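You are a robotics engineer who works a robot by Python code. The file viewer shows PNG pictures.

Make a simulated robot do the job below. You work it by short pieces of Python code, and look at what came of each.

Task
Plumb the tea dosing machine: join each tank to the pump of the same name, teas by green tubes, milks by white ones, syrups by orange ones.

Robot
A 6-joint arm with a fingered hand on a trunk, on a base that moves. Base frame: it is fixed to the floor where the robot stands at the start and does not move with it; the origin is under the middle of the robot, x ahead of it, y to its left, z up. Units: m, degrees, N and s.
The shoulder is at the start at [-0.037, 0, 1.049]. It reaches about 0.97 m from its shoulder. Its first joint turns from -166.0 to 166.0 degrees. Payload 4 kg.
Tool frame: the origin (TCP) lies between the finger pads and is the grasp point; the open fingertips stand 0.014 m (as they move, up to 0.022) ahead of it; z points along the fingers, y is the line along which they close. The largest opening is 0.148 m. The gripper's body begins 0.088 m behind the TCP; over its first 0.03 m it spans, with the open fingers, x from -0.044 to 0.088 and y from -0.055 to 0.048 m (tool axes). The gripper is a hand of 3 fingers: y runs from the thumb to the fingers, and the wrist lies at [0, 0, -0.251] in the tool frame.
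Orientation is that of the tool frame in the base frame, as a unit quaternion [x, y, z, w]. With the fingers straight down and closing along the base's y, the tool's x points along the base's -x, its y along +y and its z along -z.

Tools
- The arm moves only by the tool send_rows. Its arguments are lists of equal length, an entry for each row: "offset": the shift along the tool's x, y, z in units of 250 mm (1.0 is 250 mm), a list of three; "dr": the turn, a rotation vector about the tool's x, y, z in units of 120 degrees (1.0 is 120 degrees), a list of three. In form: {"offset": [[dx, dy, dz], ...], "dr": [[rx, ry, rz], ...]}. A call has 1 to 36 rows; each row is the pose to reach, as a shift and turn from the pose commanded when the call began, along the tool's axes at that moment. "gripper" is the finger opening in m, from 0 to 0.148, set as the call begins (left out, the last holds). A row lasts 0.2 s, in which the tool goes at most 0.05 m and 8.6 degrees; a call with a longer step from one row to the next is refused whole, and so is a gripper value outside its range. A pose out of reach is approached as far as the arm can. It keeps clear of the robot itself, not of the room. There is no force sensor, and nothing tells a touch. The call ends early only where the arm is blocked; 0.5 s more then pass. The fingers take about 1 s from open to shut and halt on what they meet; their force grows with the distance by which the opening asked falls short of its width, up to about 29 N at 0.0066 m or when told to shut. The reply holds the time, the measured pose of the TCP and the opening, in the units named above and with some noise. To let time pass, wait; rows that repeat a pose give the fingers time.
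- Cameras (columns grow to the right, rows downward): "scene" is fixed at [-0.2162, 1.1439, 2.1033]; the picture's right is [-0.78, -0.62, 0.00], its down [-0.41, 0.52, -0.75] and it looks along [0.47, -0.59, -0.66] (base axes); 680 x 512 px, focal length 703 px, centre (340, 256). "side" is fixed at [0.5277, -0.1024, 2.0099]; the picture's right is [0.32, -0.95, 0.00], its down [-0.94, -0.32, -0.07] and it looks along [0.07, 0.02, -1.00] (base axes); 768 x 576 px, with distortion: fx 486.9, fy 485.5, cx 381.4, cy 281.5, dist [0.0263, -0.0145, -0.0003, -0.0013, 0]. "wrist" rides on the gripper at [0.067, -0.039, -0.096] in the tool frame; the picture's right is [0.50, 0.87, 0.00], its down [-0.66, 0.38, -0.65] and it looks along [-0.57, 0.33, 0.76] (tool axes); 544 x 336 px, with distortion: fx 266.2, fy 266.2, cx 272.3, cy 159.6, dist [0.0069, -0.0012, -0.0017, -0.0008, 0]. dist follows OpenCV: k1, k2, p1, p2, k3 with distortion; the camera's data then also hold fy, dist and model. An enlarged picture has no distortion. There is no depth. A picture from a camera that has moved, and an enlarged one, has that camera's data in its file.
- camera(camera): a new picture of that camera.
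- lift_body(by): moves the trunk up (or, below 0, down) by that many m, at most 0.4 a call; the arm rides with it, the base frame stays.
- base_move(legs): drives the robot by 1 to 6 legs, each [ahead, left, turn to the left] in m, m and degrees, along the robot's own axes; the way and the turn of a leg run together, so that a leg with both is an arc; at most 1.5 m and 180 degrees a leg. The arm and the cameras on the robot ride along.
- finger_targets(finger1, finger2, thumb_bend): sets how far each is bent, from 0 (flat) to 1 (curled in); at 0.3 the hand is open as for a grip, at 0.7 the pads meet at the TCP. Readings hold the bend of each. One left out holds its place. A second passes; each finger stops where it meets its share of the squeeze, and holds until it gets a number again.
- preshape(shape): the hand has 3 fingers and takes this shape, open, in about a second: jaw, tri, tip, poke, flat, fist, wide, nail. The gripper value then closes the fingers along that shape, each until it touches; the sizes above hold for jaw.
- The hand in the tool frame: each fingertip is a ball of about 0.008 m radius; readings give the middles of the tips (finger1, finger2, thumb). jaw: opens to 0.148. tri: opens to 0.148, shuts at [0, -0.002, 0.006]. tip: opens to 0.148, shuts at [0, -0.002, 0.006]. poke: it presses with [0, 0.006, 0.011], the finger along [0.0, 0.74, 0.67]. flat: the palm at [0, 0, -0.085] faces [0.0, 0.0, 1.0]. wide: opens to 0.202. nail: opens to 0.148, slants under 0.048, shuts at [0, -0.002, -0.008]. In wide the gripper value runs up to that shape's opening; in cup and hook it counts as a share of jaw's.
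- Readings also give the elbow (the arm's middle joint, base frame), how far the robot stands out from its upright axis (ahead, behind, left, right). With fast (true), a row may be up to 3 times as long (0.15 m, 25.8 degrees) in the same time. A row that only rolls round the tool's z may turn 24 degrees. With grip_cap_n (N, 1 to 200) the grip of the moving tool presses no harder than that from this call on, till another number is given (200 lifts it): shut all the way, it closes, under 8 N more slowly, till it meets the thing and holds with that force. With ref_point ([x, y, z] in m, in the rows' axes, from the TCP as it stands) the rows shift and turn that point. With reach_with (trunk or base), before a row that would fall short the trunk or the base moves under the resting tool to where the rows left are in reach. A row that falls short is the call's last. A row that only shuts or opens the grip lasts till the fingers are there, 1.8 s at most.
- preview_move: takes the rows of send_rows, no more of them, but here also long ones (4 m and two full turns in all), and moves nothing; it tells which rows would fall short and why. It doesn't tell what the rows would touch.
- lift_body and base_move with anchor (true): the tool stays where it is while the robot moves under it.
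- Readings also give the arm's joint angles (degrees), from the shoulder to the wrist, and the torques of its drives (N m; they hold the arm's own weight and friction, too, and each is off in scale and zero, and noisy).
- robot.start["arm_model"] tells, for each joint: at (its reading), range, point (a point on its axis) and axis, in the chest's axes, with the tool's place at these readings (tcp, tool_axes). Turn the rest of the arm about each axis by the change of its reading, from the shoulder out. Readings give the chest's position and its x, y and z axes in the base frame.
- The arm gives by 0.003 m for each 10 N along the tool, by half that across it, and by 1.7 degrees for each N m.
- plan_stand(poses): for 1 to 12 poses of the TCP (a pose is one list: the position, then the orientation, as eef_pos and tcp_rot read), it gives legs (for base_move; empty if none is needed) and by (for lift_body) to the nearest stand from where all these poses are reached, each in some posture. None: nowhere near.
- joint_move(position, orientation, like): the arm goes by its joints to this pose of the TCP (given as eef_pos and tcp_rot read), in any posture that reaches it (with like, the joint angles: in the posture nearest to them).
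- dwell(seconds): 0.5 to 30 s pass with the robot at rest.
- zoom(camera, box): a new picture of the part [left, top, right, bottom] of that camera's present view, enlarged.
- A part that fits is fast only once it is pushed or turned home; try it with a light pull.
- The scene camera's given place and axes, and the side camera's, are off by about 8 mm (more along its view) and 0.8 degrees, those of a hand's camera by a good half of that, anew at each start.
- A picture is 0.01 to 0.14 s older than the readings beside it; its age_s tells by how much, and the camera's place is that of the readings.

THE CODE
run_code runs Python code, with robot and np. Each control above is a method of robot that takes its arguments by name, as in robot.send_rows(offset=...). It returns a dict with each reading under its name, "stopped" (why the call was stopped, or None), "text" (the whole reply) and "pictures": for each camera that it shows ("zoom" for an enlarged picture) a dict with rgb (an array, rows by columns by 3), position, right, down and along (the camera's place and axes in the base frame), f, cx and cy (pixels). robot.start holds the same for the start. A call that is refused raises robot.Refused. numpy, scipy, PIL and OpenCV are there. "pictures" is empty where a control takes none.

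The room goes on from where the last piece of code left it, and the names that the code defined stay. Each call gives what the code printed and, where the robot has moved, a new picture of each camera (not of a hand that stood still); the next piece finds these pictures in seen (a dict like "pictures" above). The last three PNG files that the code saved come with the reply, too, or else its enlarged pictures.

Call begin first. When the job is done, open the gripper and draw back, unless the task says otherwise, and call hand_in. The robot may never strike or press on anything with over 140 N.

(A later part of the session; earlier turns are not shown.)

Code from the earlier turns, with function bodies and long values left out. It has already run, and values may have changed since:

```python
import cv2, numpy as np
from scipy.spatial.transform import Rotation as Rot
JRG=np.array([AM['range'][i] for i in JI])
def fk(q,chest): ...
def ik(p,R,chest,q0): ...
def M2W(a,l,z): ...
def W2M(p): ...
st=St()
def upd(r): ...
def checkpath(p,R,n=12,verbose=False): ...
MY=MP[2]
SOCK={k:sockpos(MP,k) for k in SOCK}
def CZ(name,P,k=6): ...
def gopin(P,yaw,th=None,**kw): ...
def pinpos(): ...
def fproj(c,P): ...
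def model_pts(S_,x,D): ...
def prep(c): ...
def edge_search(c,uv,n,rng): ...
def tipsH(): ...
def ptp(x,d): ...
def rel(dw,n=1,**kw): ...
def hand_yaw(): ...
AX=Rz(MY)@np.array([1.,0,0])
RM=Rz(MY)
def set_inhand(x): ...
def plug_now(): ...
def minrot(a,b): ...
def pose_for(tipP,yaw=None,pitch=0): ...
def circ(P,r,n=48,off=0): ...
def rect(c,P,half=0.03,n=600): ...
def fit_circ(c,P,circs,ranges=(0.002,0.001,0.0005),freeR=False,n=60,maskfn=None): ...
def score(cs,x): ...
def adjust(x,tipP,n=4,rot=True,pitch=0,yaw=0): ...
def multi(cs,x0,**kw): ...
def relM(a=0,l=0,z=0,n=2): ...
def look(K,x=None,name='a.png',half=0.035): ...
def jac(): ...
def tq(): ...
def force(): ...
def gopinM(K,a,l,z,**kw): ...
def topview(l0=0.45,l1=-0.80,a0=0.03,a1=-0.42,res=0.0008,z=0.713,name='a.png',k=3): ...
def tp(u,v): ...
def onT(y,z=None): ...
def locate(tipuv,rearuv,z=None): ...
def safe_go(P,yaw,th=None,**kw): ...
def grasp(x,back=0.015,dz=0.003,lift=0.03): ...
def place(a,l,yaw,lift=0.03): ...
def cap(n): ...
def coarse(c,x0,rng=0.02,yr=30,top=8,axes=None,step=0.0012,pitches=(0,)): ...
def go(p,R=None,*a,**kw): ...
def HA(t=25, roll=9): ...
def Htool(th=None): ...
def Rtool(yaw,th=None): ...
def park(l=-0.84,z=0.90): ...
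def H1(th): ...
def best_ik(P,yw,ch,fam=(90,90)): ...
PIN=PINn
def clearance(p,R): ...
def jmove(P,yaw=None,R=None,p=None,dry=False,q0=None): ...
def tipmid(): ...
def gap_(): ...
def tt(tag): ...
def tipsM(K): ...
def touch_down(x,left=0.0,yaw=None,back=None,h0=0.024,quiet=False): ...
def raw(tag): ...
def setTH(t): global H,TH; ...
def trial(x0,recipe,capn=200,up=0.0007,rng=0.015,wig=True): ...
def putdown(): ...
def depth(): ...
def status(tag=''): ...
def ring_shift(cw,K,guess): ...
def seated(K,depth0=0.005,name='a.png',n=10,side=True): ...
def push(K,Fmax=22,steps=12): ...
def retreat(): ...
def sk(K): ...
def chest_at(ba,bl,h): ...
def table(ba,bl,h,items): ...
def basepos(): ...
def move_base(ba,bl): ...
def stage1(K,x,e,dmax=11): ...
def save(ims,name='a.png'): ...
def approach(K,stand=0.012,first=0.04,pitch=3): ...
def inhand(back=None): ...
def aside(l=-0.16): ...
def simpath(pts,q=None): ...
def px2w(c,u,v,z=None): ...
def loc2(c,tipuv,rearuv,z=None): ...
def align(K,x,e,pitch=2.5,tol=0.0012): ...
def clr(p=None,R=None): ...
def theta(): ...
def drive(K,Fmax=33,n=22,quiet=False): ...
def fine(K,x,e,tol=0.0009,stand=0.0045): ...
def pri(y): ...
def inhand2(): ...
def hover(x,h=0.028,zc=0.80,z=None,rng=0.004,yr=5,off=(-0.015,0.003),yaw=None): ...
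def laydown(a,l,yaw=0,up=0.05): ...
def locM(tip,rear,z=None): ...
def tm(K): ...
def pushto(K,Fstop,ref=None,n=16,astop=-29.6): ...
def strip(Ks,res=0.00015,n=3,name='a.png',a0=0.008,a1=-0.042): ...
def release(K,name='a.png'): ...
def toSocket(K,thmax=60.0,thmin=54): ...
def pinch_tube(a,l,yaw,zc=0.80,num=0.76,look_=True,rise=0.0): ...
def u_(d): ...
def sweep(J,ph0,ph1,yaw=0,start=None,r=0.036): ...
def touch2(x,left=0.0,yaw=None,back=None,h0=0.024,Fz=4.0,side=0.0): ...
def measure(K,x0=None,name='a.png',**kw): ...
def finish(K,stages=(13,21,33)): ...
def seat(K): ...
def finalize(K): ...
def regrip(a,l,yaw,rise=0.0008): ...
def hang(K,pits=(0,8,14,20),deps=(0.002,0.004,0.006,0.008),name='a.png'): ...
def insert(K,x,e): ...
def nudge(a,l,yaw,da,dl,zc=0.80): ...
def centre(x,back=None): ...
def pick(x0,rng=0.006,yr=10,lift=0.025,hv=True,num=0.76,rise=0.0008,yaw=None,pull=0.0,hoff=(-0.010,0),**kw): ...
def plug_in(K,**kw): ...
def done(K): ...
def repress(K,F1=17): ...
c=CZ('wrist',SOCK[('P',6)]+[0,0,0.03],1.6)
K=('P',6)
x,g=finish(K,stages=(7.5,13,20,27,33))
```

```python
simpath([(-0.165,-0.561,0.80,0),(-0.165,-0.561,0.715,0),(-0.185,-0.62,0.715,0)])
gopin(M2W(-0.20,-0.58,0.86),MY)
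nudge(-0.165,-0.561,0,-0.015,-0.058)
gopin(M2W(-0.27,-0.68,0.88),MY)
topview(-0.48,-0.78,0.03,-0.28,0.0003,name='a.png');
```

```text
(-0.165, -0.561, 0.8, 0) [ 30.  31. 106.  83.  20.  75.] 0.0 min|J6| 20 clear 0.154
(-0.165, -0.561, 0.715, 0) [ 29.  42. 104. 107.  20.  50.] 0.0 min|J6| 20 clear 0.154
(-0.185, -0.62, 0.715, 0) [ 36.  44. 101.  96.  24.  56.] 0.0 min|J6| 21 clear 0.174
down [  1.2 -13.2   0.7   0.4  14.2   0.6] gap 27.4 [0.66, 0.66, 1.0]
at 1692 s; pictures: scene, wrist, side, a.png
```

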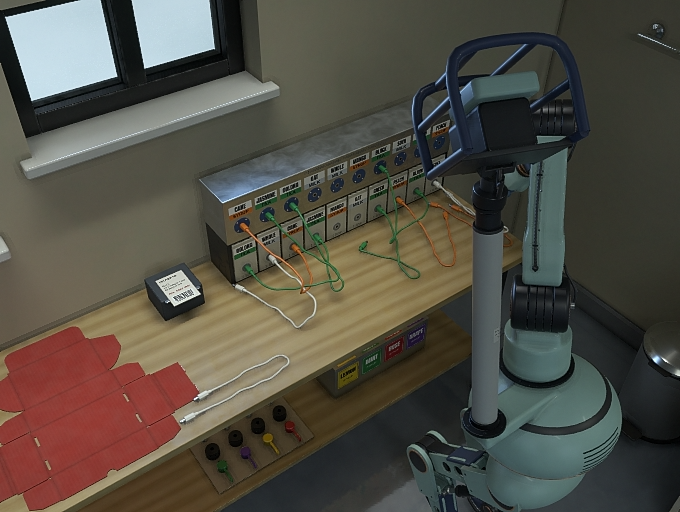

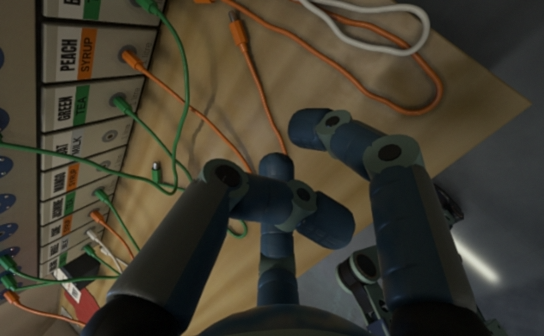

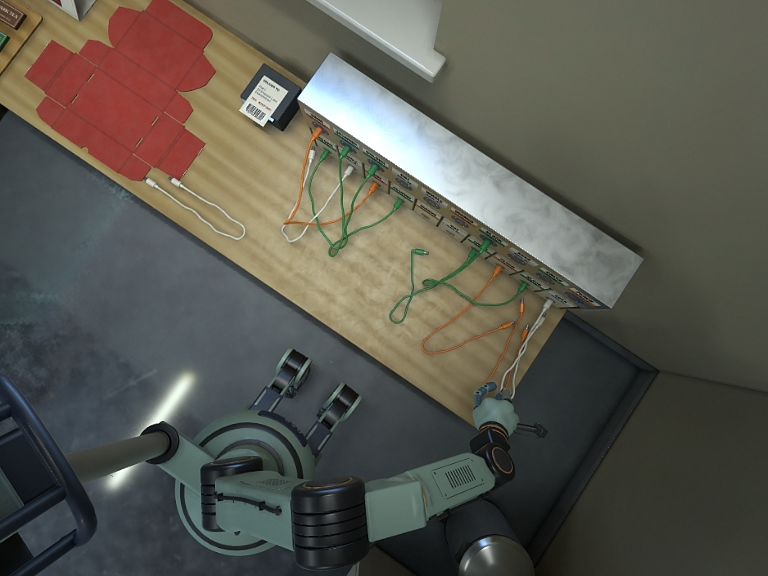

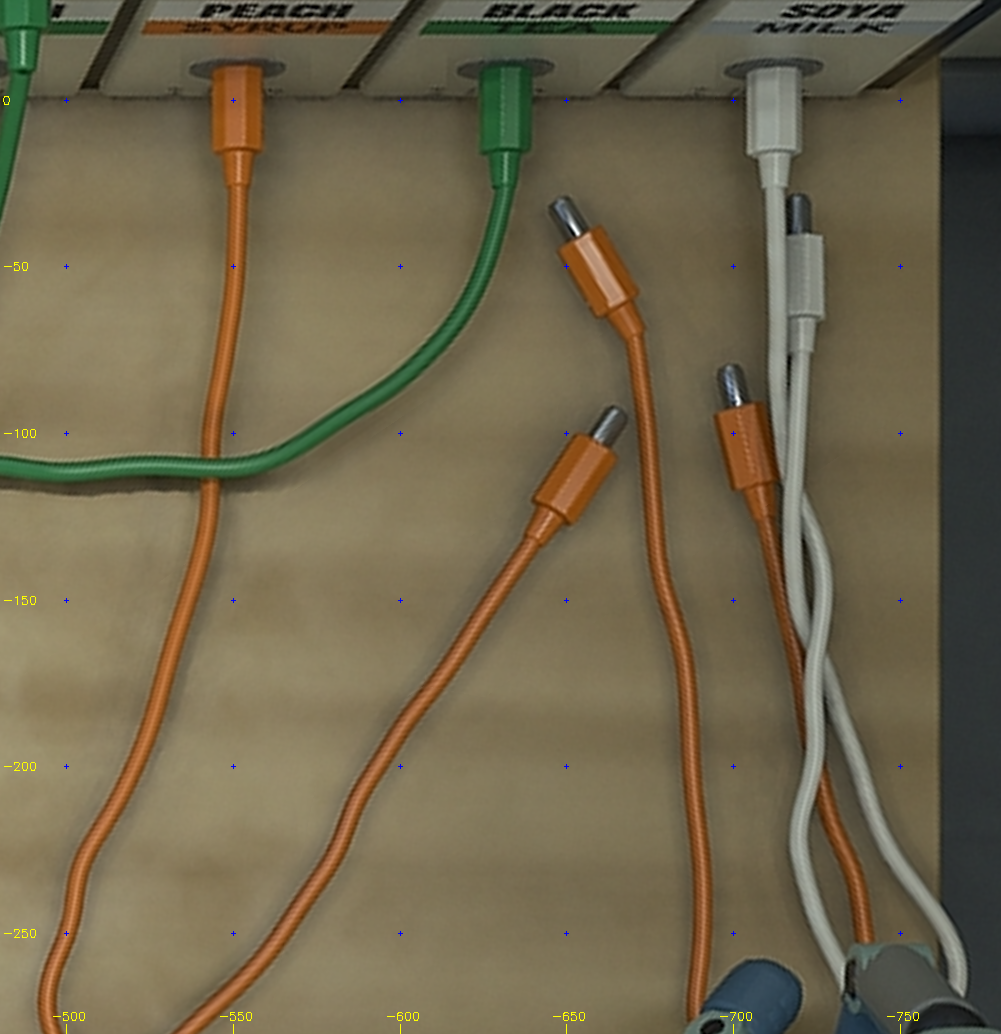

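```python
x=locate((618,410),(550,512)); 
for bl in (-0.20,-0.25,-0.32,-0.55,-0.61):
    table(-0.688,bl,1.03,[sk(('P',9)),('O2',(-0.128,-0.643,0.713),-34),('O2h',(-0.128,-0.643,0.80),-34),('O2',(-0.128,-0.643,0.713),-28)])
save(st.ims)
```

```text
side [-0.104  -0.6585  0.713 ] [-33.4  -0.7   1.6] [(69, 0.97, 0.79)]
-- base -0.688 -0.2 1.03
('P', 9) []
O2 [array([ 37.,  54.,  75.,  36.,  11., 146.])]
O2h [array([ 38.,  45.,  77.,  24.,  18., 158.])]
O2 [array([ 38.,  54.,  74.,  49.,  14., 128.])]
-- base -0.688 -0.25 1.03
('P', 9) []
O2 [array([ 33.,  50.,  83.,  41.,   6., 143.])]
O2h [array([ 34.,  41.,  85.,  21.,  13., 163.])]
O2 [array([ 34.,  50.,  83.,  61.,   9., 118.])]
-- base -0.688 -0.32 1.03
('P', 9) [array([ 36.,  49.,  49.,  32.,  49., 130.])]
O2 []
O2h []
O2 [array([ 28.,  46.,  92., 103.,   4.,  80.])]
-- base -0.688 -0.55 1.03
('P', 9) [array([ 16.,  30.,  83.,  25.,  27., 146.])]
O2 [array([  2.,  40., 106.,  74., -17., 135.])]
O2h [array([  2.,  29., 108., 104., -17., 103.])]
O2 [array([  4.,  39., 107.,  59., -15., 143.])]
-- base -0.688 -0.61 1.03
('P', 9) [array([ 10.,  28.,  86.,  17.,  23., 157.])]
O2 [array([ -5.,  40., 105.,  82., -21., 132.])]
O2h [array([ -5.,  29., 107., 106., -22., 107.])]
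O2 [array([ -3.,  39., 107.,  71., -18., 137.])]
at 1692 s; pictures: a.png
```

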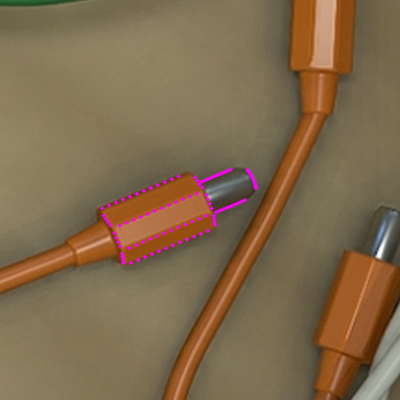

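```python
gopin(M2W(-0.27,-0.62,0.95),MY)
jmove(M2W(-0.24,-0.42,0.95),MY-33); print(st.q)
move_base(-0.688,-0.53)
x=locM((-93,-666),(-124,-645))
simpath([(-0.135,-0.638,0.80,-33),(-0.128,-0.643,0.713,-33)])
```

```text
jmove [  5.   0. 125. 135. -20.  68.] clear 0.177 zmin 0.95
[  4.6   0.  124.8 134.5 -20.3  68.5]
base (array([-0.6895, -0.5283]), np.float64(-0.06397326302355033)) hand [-0.2386 -0.6284  0.9494]
side [-0.104  -0.6585  0.713 ] [-33.5  -0.9   1.6] [(69, 0.91, 0.78)]
(-0.135, -0.638, 0.8, -33) [  4.  29. 108.  99. -15. 106.] 0.0 min|J6| 15 clear 0.124
(-0.128, -0.643, 0.713, -33) [  5.  41. 105.  68. -15. 137.] 0.0 min|J6| 14 clear 0.117
at 1698 s; pictures: scene, wrist, side, 3089_zoom.png
```

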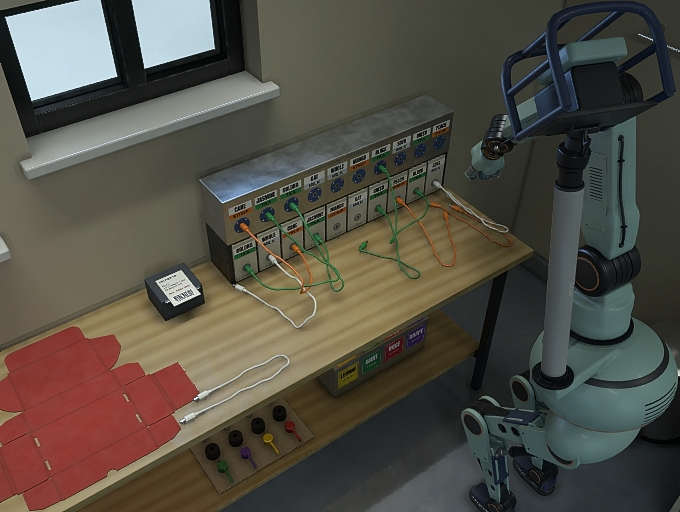

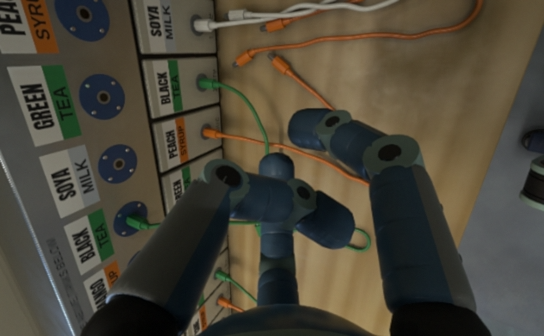

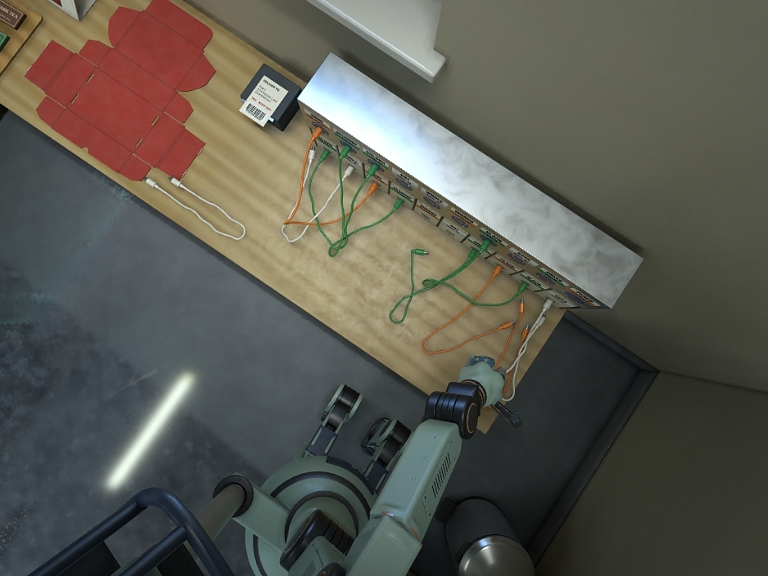

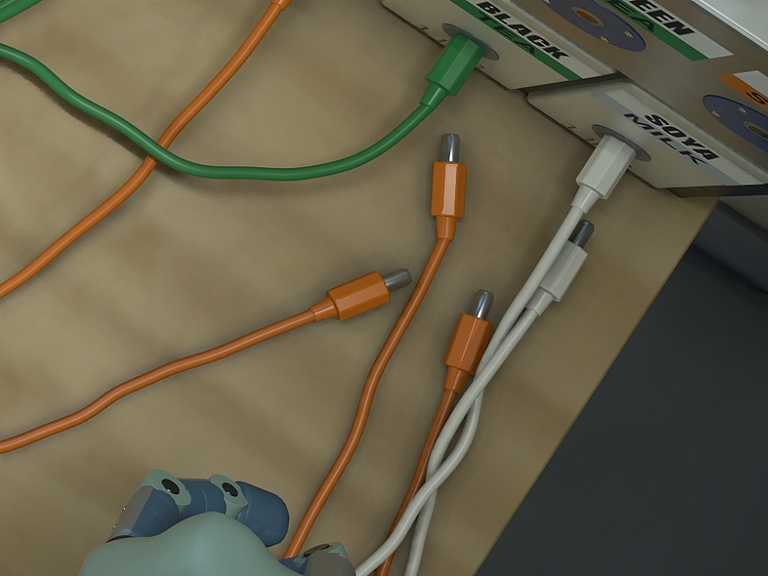

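```python
x=pick(x,lift=0.03,rng=0.005,yr=8)
```

```text
wrist [-0.1018 -0.6583  0.713 ] [-32.6   0.   -4.4] [(67, 0.82, 0.69)] d [ 1.8  1.4 -0. ] q [  4.2  35.7 108.4  73.7 -15.1 132.7]
  down 5 [-1.7  0.9  0.1] [  1.9 -12.1   1.    1.5  13.7   0.4] [ 0.4 -0.3 -5.6] from [  0.9 -14.1   0.1   0.2  13.8   0.5]
  centre [ 3.1  1.  -0.6] yaw -2.9 [(67, 0.72, 0.67)]
  centre [ 1.3 -0.1  0.1] yaw -1.5 [(71, 0.85, 0.74)]
shut [  4.7 -10.6   6.3   4.8   8.4   6.2] gap 19.0 [0.71, 0.71, 1.0]
lifted [  4.7 -10.6   6.3   4.8   8.4   6.2] gap 19.0 [0.71, 0.71, 1.0]
in hand: yaw 0.3 pitch -0.9 roll 4.2 tips in plug [-30.1   0.3  -1.5] gap 19.0 [(63, 0.95, 0.75)]
at 1715 s; pictures: scene, wrist, side, a.png
```

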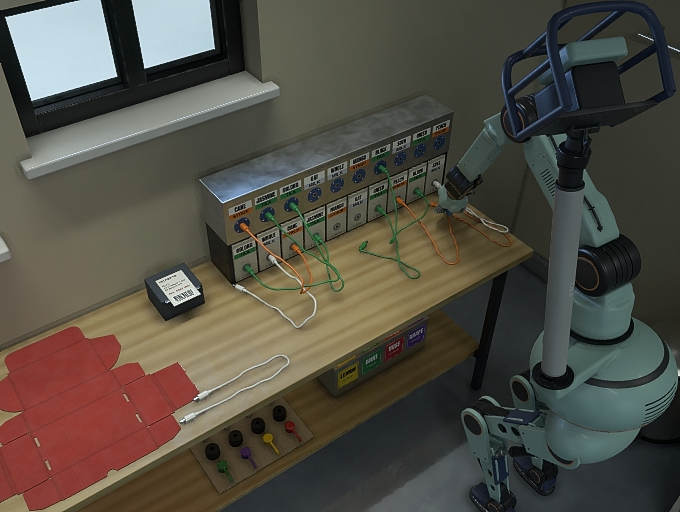

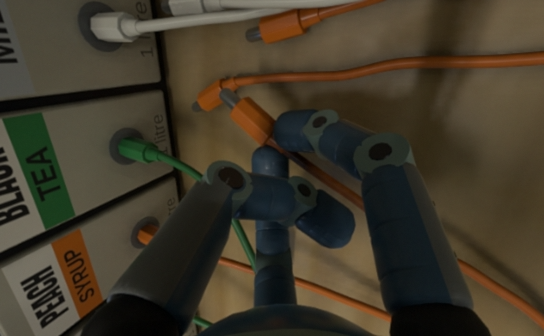

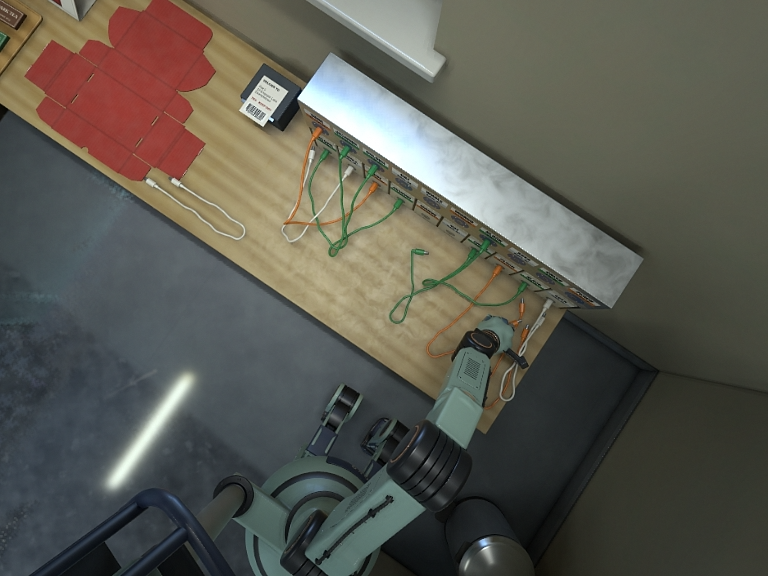

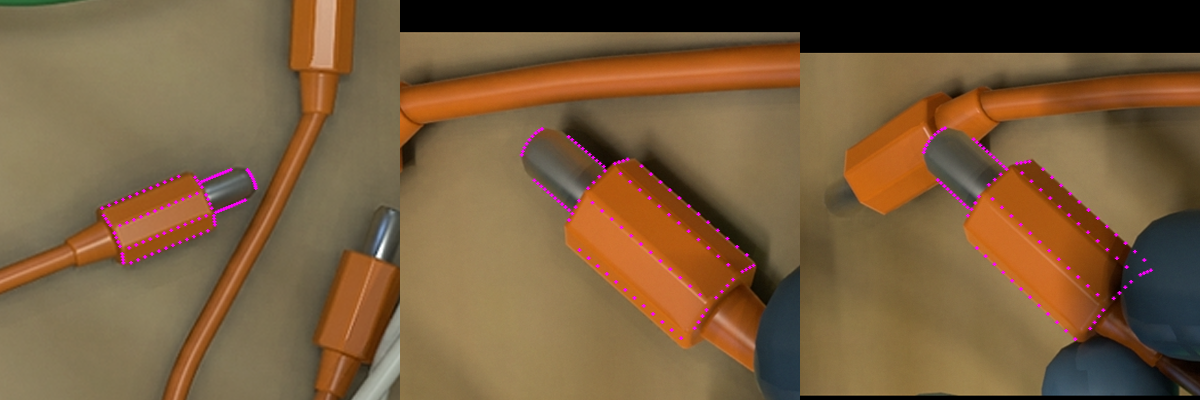

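```python
gopin(M2W(-0.135,-0.645,0.84),MY-33,step=0.015)
jmove(M2W(-0.12,-0.69,0.90),MY,dry=True)
jmove(M2W(-0.12,-0.69,0.90),MY); gopin(M2W(-0.10,-0.702,0.91),MY,step=0.015)
upd(robot.dwell(seconds=0.5)); st.ims=[]; x=inhand()
c=CZ('wrist',SOCK[('P',9)]+[0,0,0.03],1.6); save([c['rgb']],'b.png')
```

```text
jmove [ 20.  21. 103.  44.  20. 123.] clear 0.082 zmin 0.839
jmove [ 20.  21. 103.  44.  20. 123.] clear 0.082 zmin 0.839
Traceback (most recent call last):
  File "code197", line 3, in <module>
    jmove(M2W(-0.12,-0.69,0.90),MY); gopin(M2W(-0.10,-0.702,0.91),MY,step=0.015)
    ~~~~~^^^^^^^^^^^^^^^^^^^^^^^^^^
  File "code57", line 19, in jmove
    return upd(robot.joint_move(position=p.tolist(),orientation=Rot.from_matrix(R).as_quat().tolist(),like=like(q)))
               ~~~~~~~~~~~~~~~~^^^^^^^^^^^^^^^^^^^^^^^^^^^^^^^^^^^^^^^^^^^^^^^^^^^^^^^^^^^^^^^^^^^^^^^^^^^^^^^^^^^^
Refused: it found no way there; nothing moved
at 1717 s; pictures: scene, wrist, side
```

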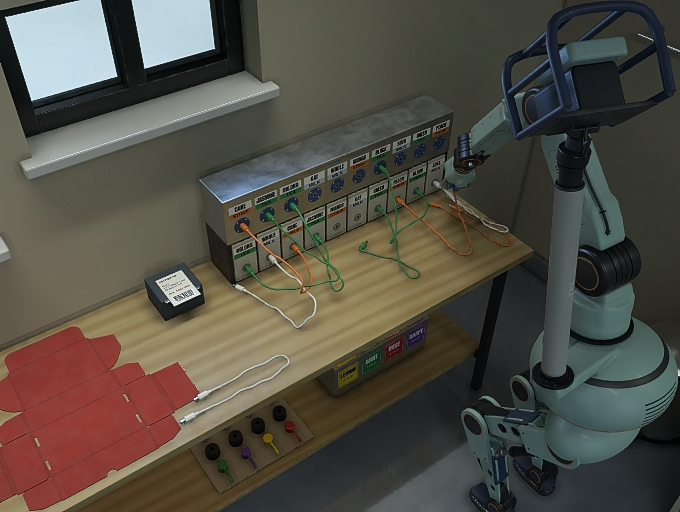

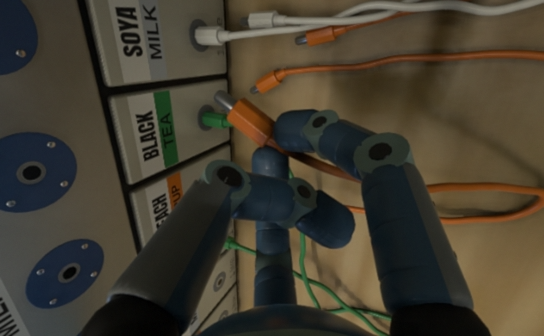

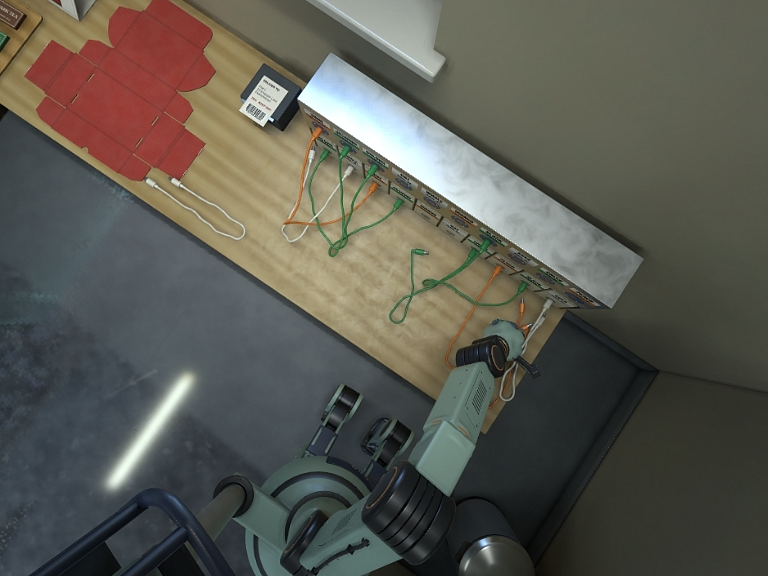

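```python
print(st.q)
gopin(M2W(-0.16,-0.655,0.89),MY-30,step=0.015); print(st.q)
for P in [(-0.15,-0.69,0.91),(-0.17,-0.70,0.90),(-0.17,-0.70,0.93),(-0.14,-0.72,0.90)]:
    try:
        jmove(M2W(*P),MY); print('ok',P,st.q); break
    except robot.Refused as e: print(P,e)
```

```text
[  5.3  24.3 108.3 116.2 -15.5  87.3]
[  8.1  15.9 112.4 135.1 -14.5  63.3]
jmove [ 21.  16. 108.  48.  20. 118.] clear 0.109 zmin 0.89
(-0.15, -0.69, 0.91) it found no way there; nothing moved
jmove [ 23.  16. 112.  56.  19. 108.] clear 0.122 zmin 0.89
(-0.17, -0.7, 0.9) it found no way there; nothing moved
jmove [ 24.  13. 110.  47.  22. 117.] clear 0.116 zmin 0.89
(-0.17, -0.7, 0.93) it found no way there; nothing moved
jmove [ 24.  20. 104.  50.  22. 114.] clear 0.1 zmin 0.89
(-0.14, -0.72, 0.9) it found no way there; nothing moved
at 1718 s; pictures: scene, wrist, side
```

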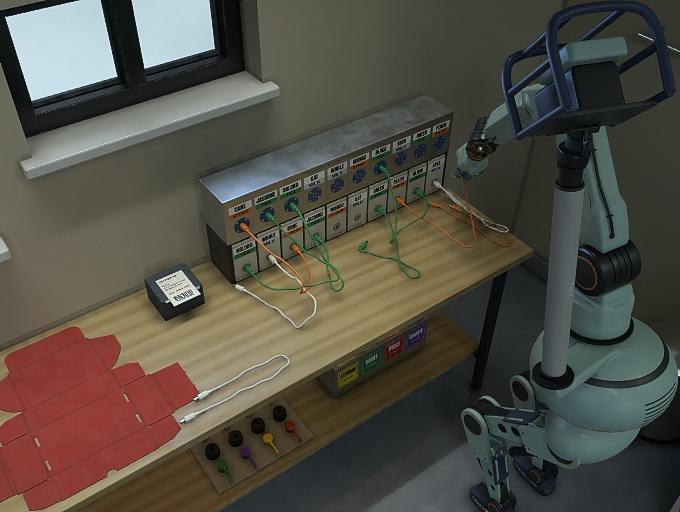

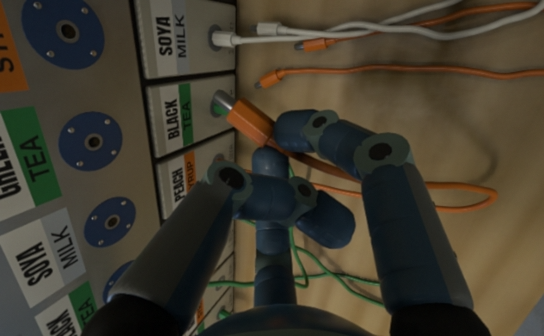

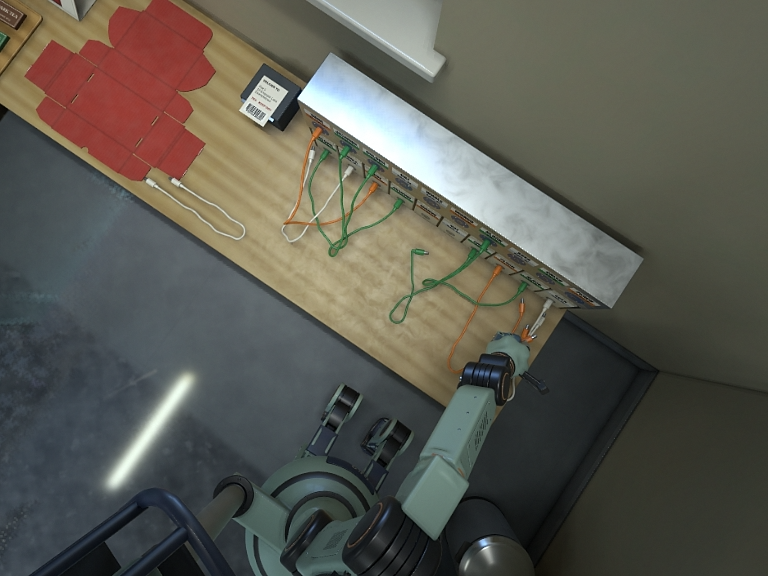

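```python
print(JRG)
R=Rtool(MY); p=M2W(-0.13,-0.69,0.90)-R@PIN; qt,e=ik(p,R,st.ch,np.array([20,20,100,50,20,120.])); print(qt,e)
q0=st.q.copy(); qm=(q0+qt)/2
qa=qm.copy(); qa[4]=-9; qb=qm.copy(); qb[4]=9
for q in (q0,(q0+qa)/2,qa,qb,(qb+qt)/2,qt):
    p_,R_=fk(q,st.ch); zt=R_[:,2]; print(q.round(0),W2M(p_+R_@PIN),round(clearance(p_,R_),3),(RM.T@zt).round(2))
```

```text
[[-164.  164.]
 [ -84.  118.]
 [   2.  147.]
 [-164.  164.]
 [-115.  115.]
 [-172.  172.]]
[ 20.2024  19.6197 104.7385  46.0122  19.3998 120.7367] 3.0477130533604434e-10
[  8.  16. 112. 135. -14.  63.] [-0.1599 -0.6545  0.8905] 0.148 [ 0.47 -0.27 -0.84]
[ 11.  17. 110. 113. -12.  78.] [-0.1348 -0.6947  0.9095] 0.127 [ 0.55 -0.33 -0.77]
[ 14.  18. 109.  91.  -9.  92.] [-0.1147 -0.726   0.9263] 0.111 [ 0.61 -0.35 -0.71]
[ 14.  18. 109.  91.   9.  92.] [-0.0948 -0.6482  0.9232] 0.094 [ 0.69 -0.04 -0.72]
[ 17.  19. 107.  68.  14. 106.] [-0.1052 -0.6635  0.9149] 0.101 [ 0.64 -0.   -0.77]
[ 20.  20. 105.  46.  19. 121.] [-0.13 -0.69  0.9 ] 0.119 [ 0.54 -0.   -0.84]
at 1718 s; pictures: none, as the robot has not moved
```

```python
def qrows(q1,n):
    q0=st.q.copy(); p0,R0=fk(q0,st.ch); off=[]; dr=[]
    for s in np.arange(1,n+1)/n:
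        p_,R_=fk(q0+s*(q1-q0),st.ch); assert clearance(p_,R_)>0.02 and (p_+R_@PIN)[2]>0.76
        off.append((R0.T@(p_-p0)/0.25).tolist()); dr.append((np.degrees(Rot.from_matrix(R0.T@R_).as_rotvec())/120).tolist())
    upd(robot.send_rows(offset=off,dr=dr)); print(st.q,W2M(pinpos()),gap_())
def cross(P,yaw,j=9):
    R=Rtool(yaw); p=np.array(P)-R@PIN; sg=-np.sign(st.q[4])
    qt,e=ik(p,R,st.ch,np.array([st.q[0],20,100,70,20*sg,100.])); assert e<1e-3 and qt[4]*sg>8
    qm=(st.q+qt)/2; qa=qm.copy(); qa[4]=-sg*j; qrows(qa,8)
    qb=st.q.copy(); qb[4]=sg*j; qrows(qb,6)
    if st.q[4]*sg<4: print('NOT CROSSED'); return
    qrows(qt,8); gopin(P,yaw)
cross(M2W(-0.13,-0.69,0.90),MY)
```

```text
[ 13.9  17.7 108.8  88.8  -9.5  94. ] [-0.1146 -0.7262  0.9273] 19.0
[ 13.9  17.7 108.5  87.4   9.   95.5] [-0.095  -0.6446  0.9219] 19.0
[ 20.2  19.6 105.   46.1  19.3 120.3] [-0.1324 -0.6891  0.9003] 19.0
at 1725 s; pictures: scene, wrist, side
```

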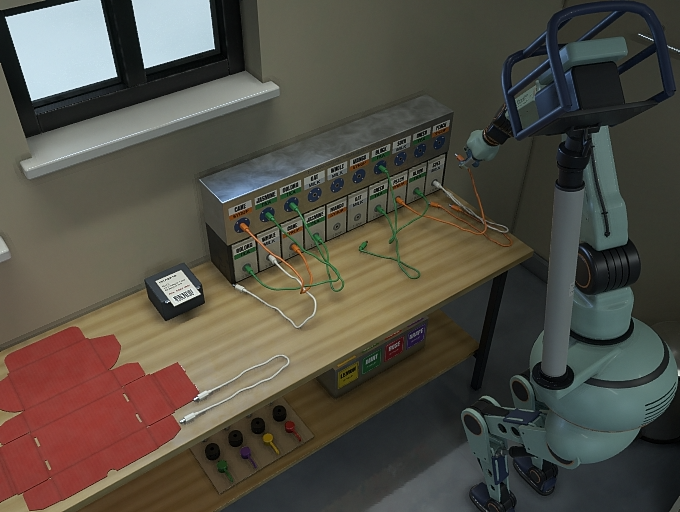

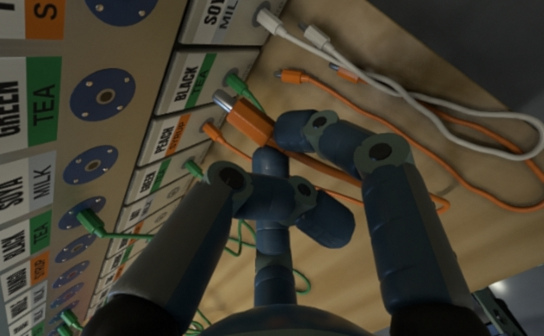

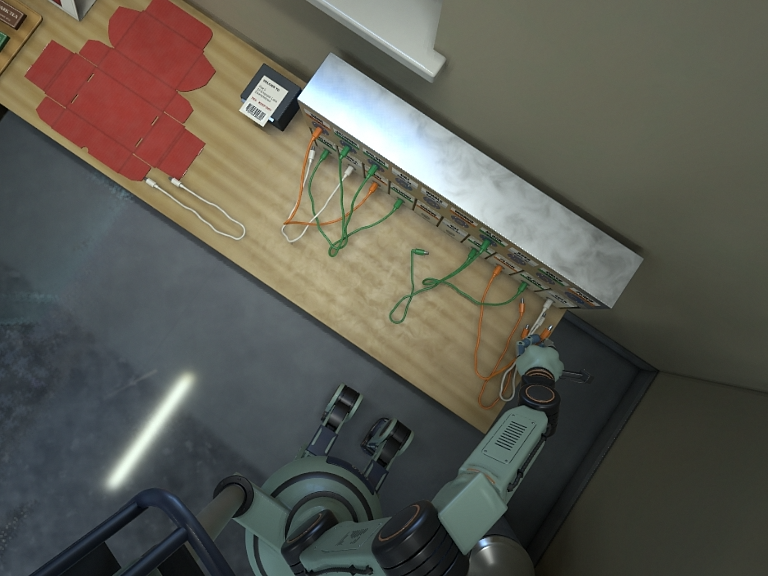

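```python
gopin(M2W(-0.10,-0.702,0.91),MY,step=0.015)
upd(robot.dwell(seconds=0.5)); st.ims=[]; x=inhand()
c=CZ('wrist',SOCK[('P',9)]+[0,0,0.03],1.6); save([c['rgb']],'b.png')
```

```text
in hand: yaw 0.7 pitch 8.1 roll -1.5 tips in plug [-29.3   0.7  -2. ] gap 19.0 [(74, 0.82, 0.72)]
at 1727 s; pictures: scene, wrist, side, a.png, b.png
```

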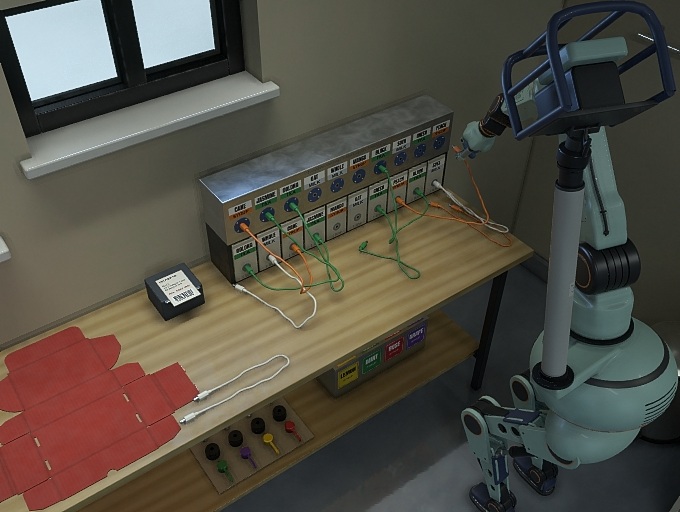

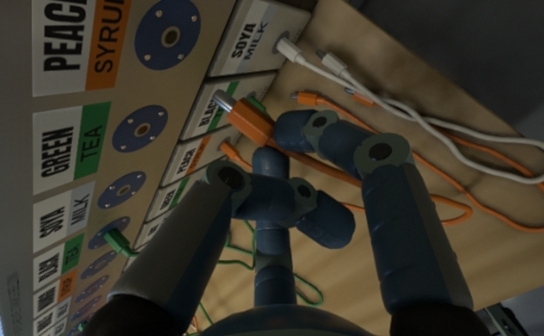

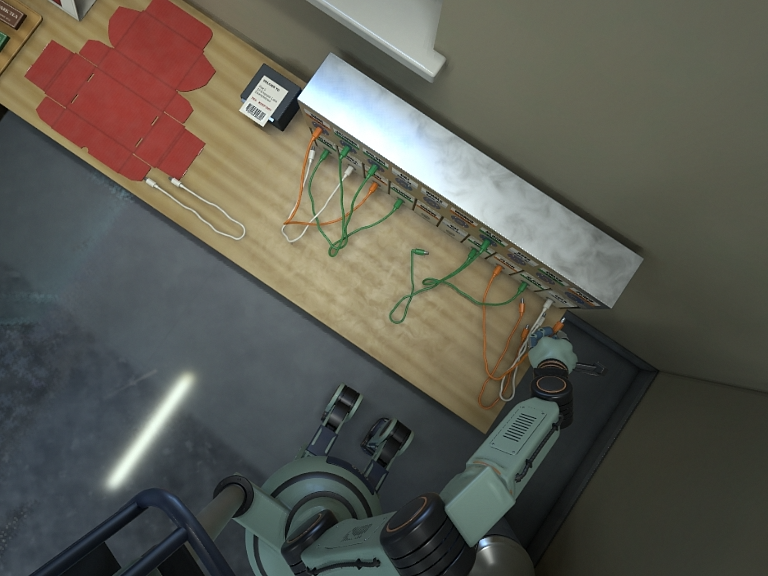

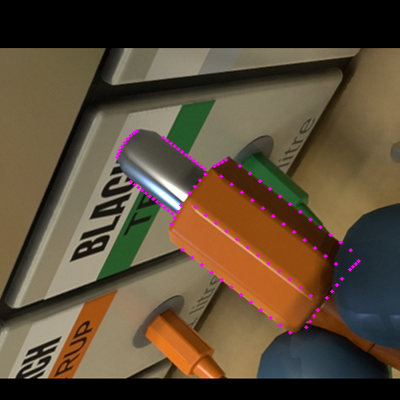

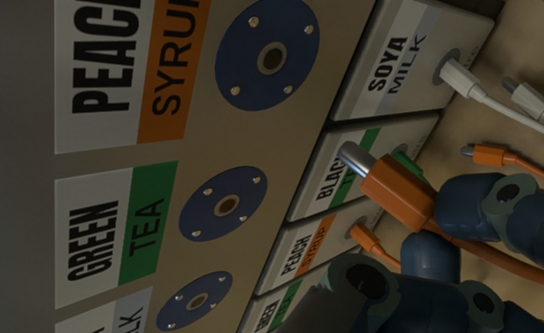

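```python
def plug_in(K,**kw):
    x,e=toSocket(K,**kw)
    if not st.ok: print('NOT ALIGNED'); return
    cp=checkpath(st.p+0.035*AX,st.R,n=4); print(cp[-1].round(0))
    if not((cp[:,:6]>JRG[:,0]+3).all() and (cp[:,:6]<JRG[:,1]-3).all() and cp[:,6].max()<1e-3): print('JOINT LIMIT'); st.ok=False; st.xe=(x,e); return
    x,g=insert(K,x,e); print(g,st.ok)
    if not st.ok and 10.4<g<11.3 and st.qh>0.8 and force()[0]<4:
        relM(1.8,0,0); x,g=finish(K,stages=(7.5,13,20,27,33)); print(g,st.ok)
    if st.ok: seat(K); x,C=hang(K,pits=(0,),deps=(0.013,))
K=('P',9); plug_in(K)
```

```text
at socket [  4.7 -10.6   6.3   4.9   8.    6.6] gap 18.6 [0.71, 0.71, 1.0]
[ 17.9  29.9  85.4  25.4  27.4 144.2]
tip-socket mm [-9.44  1.61 -2.34] yaw -0.1 pitch 5.8 roll 3.1 [(75, 0.81, 0.69), (51, 0.76, 0.67)] hole False 0.96 wsh [-0.9 -0.8 -1. ] wrist only [-10.5   0.1   0. ] [0.4 5. ] 0.74
tip-socket mm [-5.79  0.51  0.19] yaw -0.4 pitch 6.9 roll 3.1 [(75, 0.85, 0.74), (46, 0.63, 0.53)] hole False 0.96 wsh [-1.   0.2 -0.5] wrist only [-5.6  0.8 -0.2] [-0.4  6.8] 0.74
[ 18.   30.3  84.4  24.8  28.1 144.8] 59.9 -0.8 True
[ 17.  35.  75.  20.  32. 150.   0.]
tips in plug [-30.4  -0.7   1.2]
a-43.2 l-1.3 z-2.7 g18.6 F[ 0.4 -0.  -0.2] | a-41.2 l-0.1 z-2.9 g18.6 F[1.3 0.2 0.1] | a-40.3 l-0.7 z-2.1 g17.7 F[ 2.2 -0.1  0.4] there
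hang gap 10.5 [3.  2.8 1.5] [(35, 0.91)] cone [-40.5  -2.5  -2. ] tips [-39.8  -1.   -2. ] ring 0.57
[4.1 0.6 0.7]
hang gap 9.7 [-1.1  4.4  9.3] [(49, 0.86)] cone [-39.6   0.9  -2.9] tips [-38.9   1.4  -2.4] ring 0.73
[3.  0.  0.6]
hang gap 9.0 [-0.5  2.2  7.3] [(50, 0.92)] cone [-38.9   0.3  -1.8] tips [-39.    1.   -0.1] ring 0.92
hang gap 9.0 [-1.   3.1  9.3] [(39, 0.97)] cone [-38.9   0.5  -2.2] tips [-39.    1.   -0.1] ring 0.9
a-37.0 l1.5 z-0.1 g17.2 F[3.8 0.  1. ] | a-36.0 l1.8 z1.3 g17.3 F[ 5.6 -0.1  0.7] | a-35.6 l0.6 z0.4 g16.1 F[ 7.5 -0.2  0.2] | a-34.5 l0.2 z2.0 g17.5 F[ 9.  -0.1  0.7] force
hang gap 5.1 [-0.8  2.8  5.5] [(52, 0.87)] cone [-35.1   0.5  -1.7] tips [-34.4   0.8   2.4] ring 0.78
a-34.2 l0.9 z2.4 g16.5 F[12.  -0.2 -0.1] | a-32.7 l0.3 z1.4 g18.2 F[14.4  0.1 -0.4] force
hang gap 4.8 [-0.8  3.   8.3] [(50, 0.86)] cone [-34.8   0.1  -1.7] tips [-33.2  -1.1   0.4] ring 0.55
a-29.4 l-0.8 z2.3 g17.5 F[11.3  0.   0.8] there
hang gap -0.3 [-0.1  1.6 11.9] [(45, 0.87)] cone [-29.7   0.   -0.9] tips [-29.   -0.2   2.7] ring 0.8
-0.2646331237119781 True
seat tips [-28.5  -8.8   2.3 -27.9   8.5   2.9] gap 17.4 F [17.5 -0.3 -0.4]
hang gap -0.6 [-0.8  2.5  5.9] [(51, 0.8)] cone [-29.4   0.5  -1.4] tips [-28.6   0.1   2.6] ring 0.88
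at 1746 s; pictures: scene, wrist, side, a.png
```

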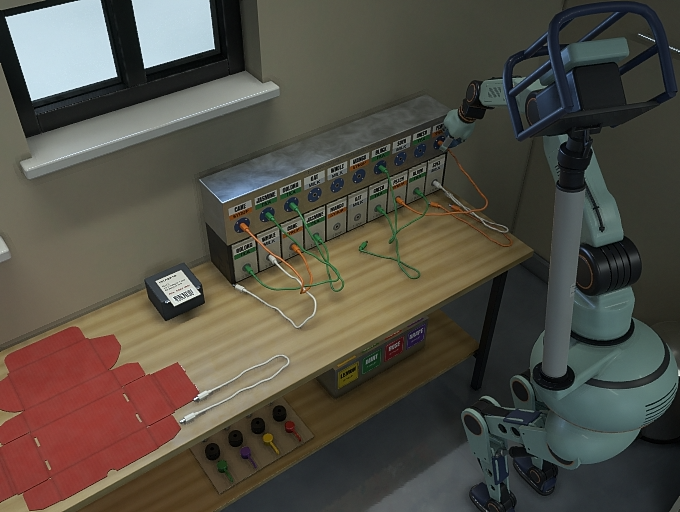

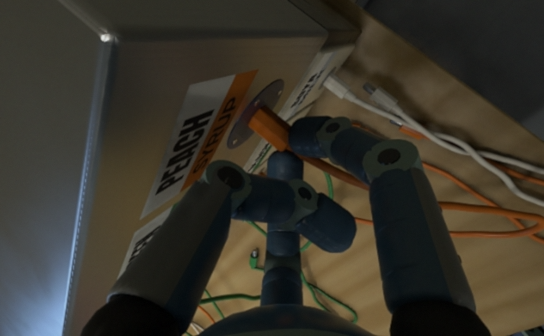

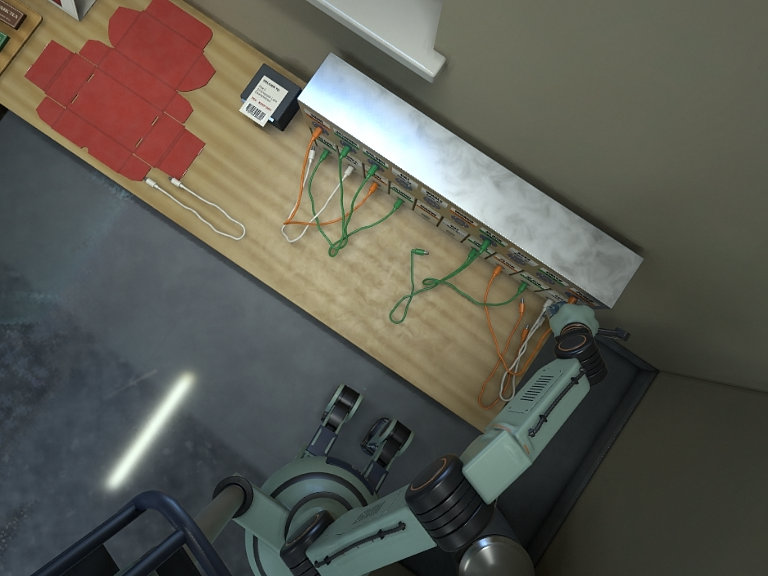

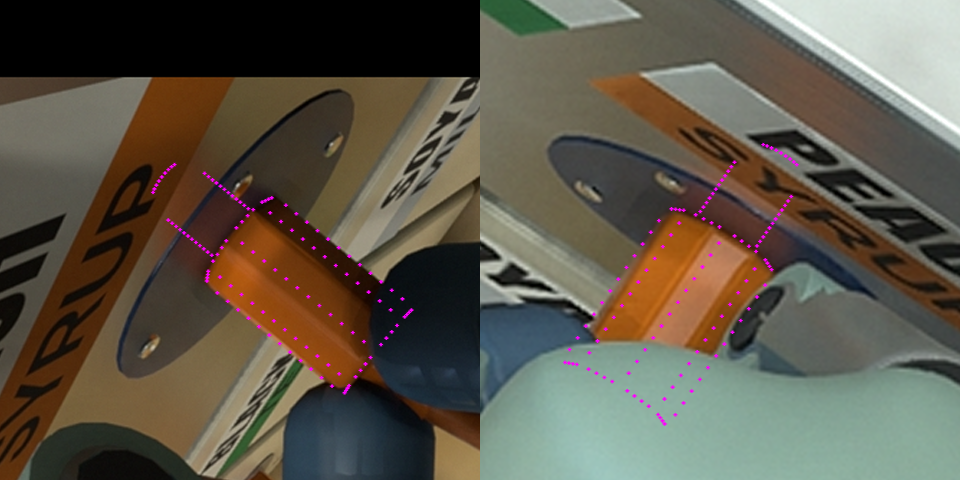

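```python
done(K); gopin(M2W(-0.18,-0.70,0.98),MY)
jmove(M2W(-0.26,-0.30,0.96),MY-40); print(st.q)
topview(-0.28,-0.80,0.05,-0.36,0.0005,name='a.png'); strip([('P',6),('P',9),('T',6),('T',7),('T',8),('T',9)],name='b.png');
```

```text
pull tips [-32.5  -9.7   5.7 -32.8   5.7   6. ] gap 15.4 F [-2.3 -0.3  1. ]
('P', 9) gap mm 0.4 yaw -0.6 pitch 0.2 roll -11.3 [(36, 0.33), (36, 0.94)] ring 0.53 [-1.2 -0.8 -0.9]
jmove [-44.  15. 104. 132. -59. 111.] clear 0.068 zmin 0.96
[-43.5  15.4 103.7 131.6 -59.4 110.9]
at 1759 s; pictures: scene, wrist, side, a.png, b.png
```

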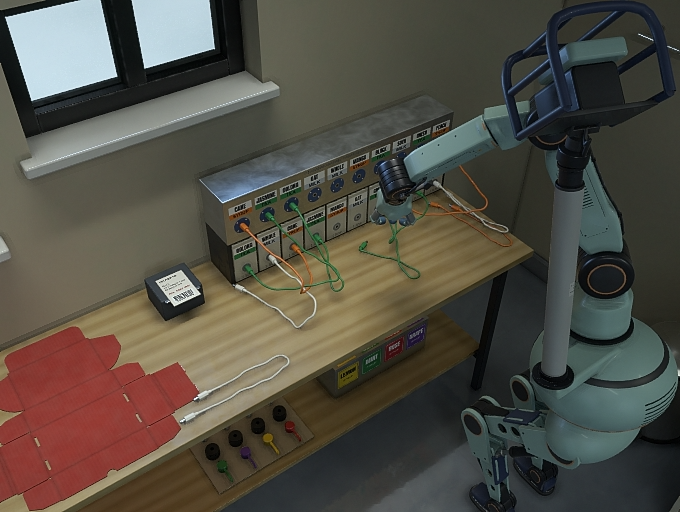

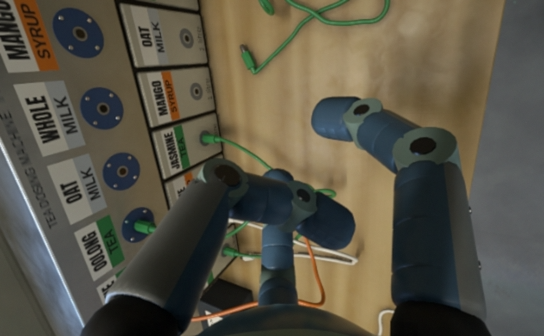

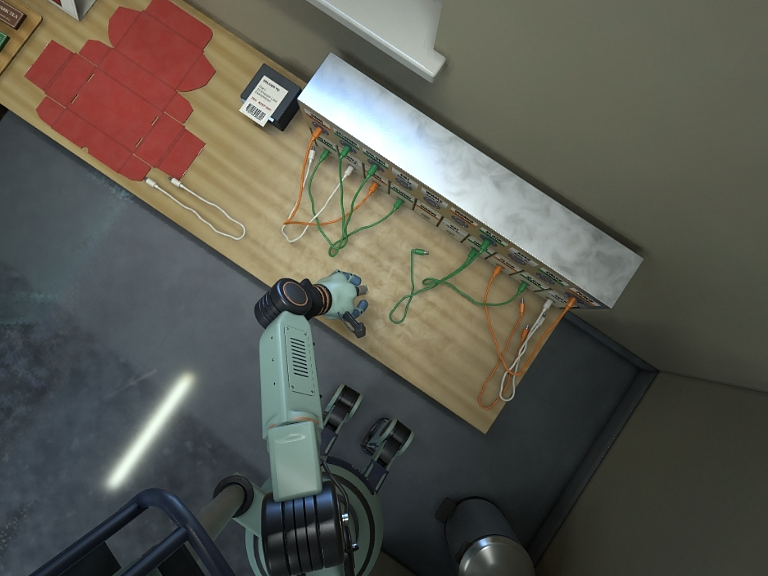

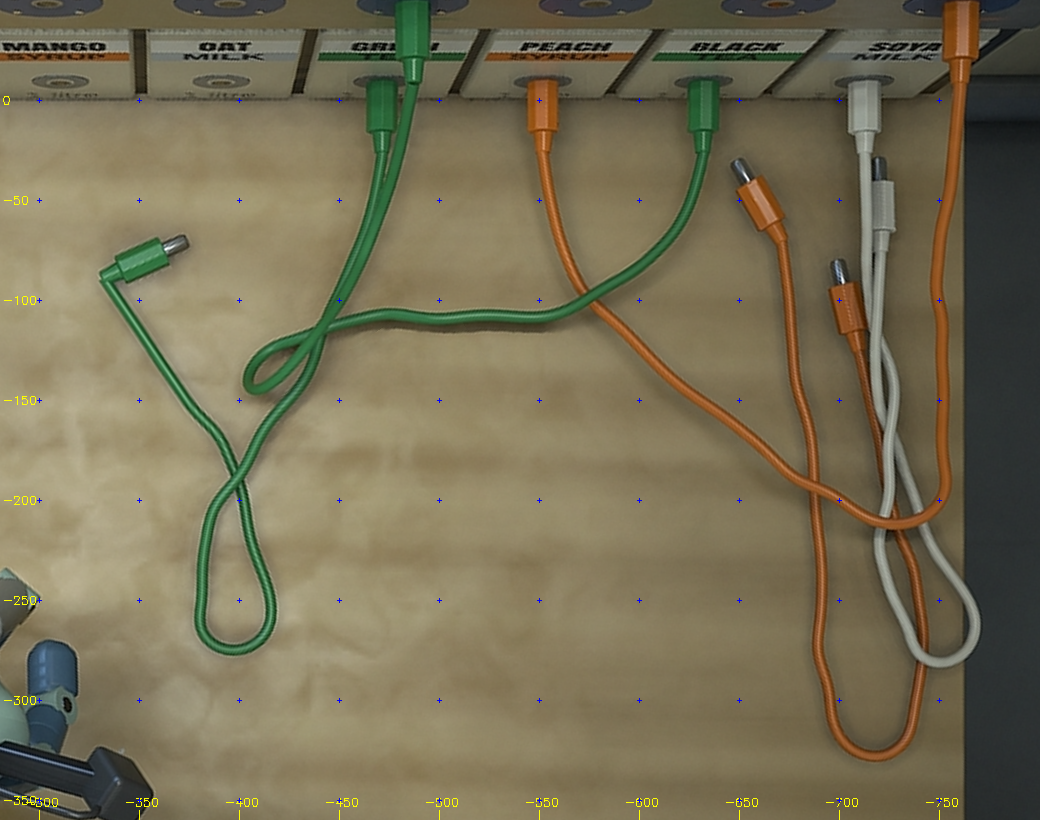

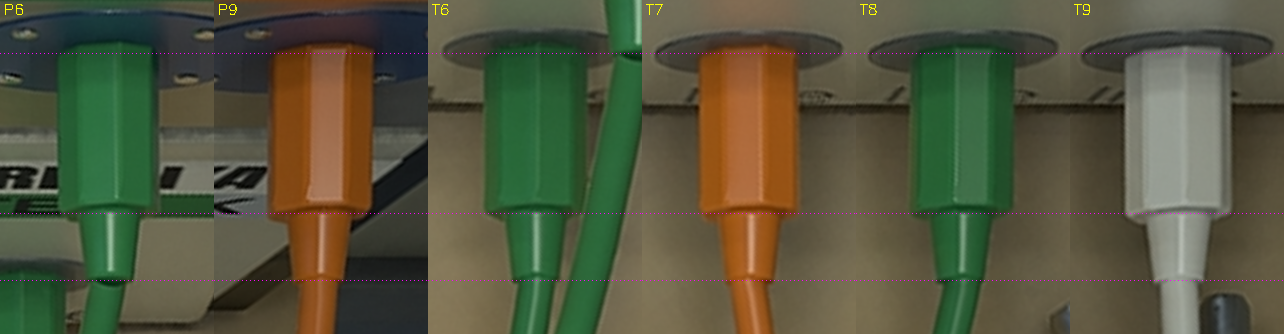

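```python
simpath([(-0.2,-0.33,0.86,0),(-0.112,-0.349,0.80,12),(-0.112,-0.349,0.713,12),(-0.175,-0.32,0.72,0)])
topview(-0.30,-0.45,-0.04,-0.20,0.0002,name='b.png');
```

```text
(-0.2, -0.33, 0.86, 0) [-28.  19. 117. 103. -19.  97.] 0.0 min|J6| 19 clear 0.189
(-0.112, -0.349, 0.8, 12) [-18.  32. 103. 109.  -6.  74.] 0.0 min|J6| 6 clear 0.092
(-0.112, -0.349, 0.713, 12) [-17.  42. 101.  39.  -9. 144.] 0.0 min|J6| 6 clear 0.092
(-0.175, -0.32, 0.72, 0) [-26.  39. 110.  63. -20. 138.] 0.0 min|J6| 10 clear 0.164
at 1759 s; pictures: b.png
```

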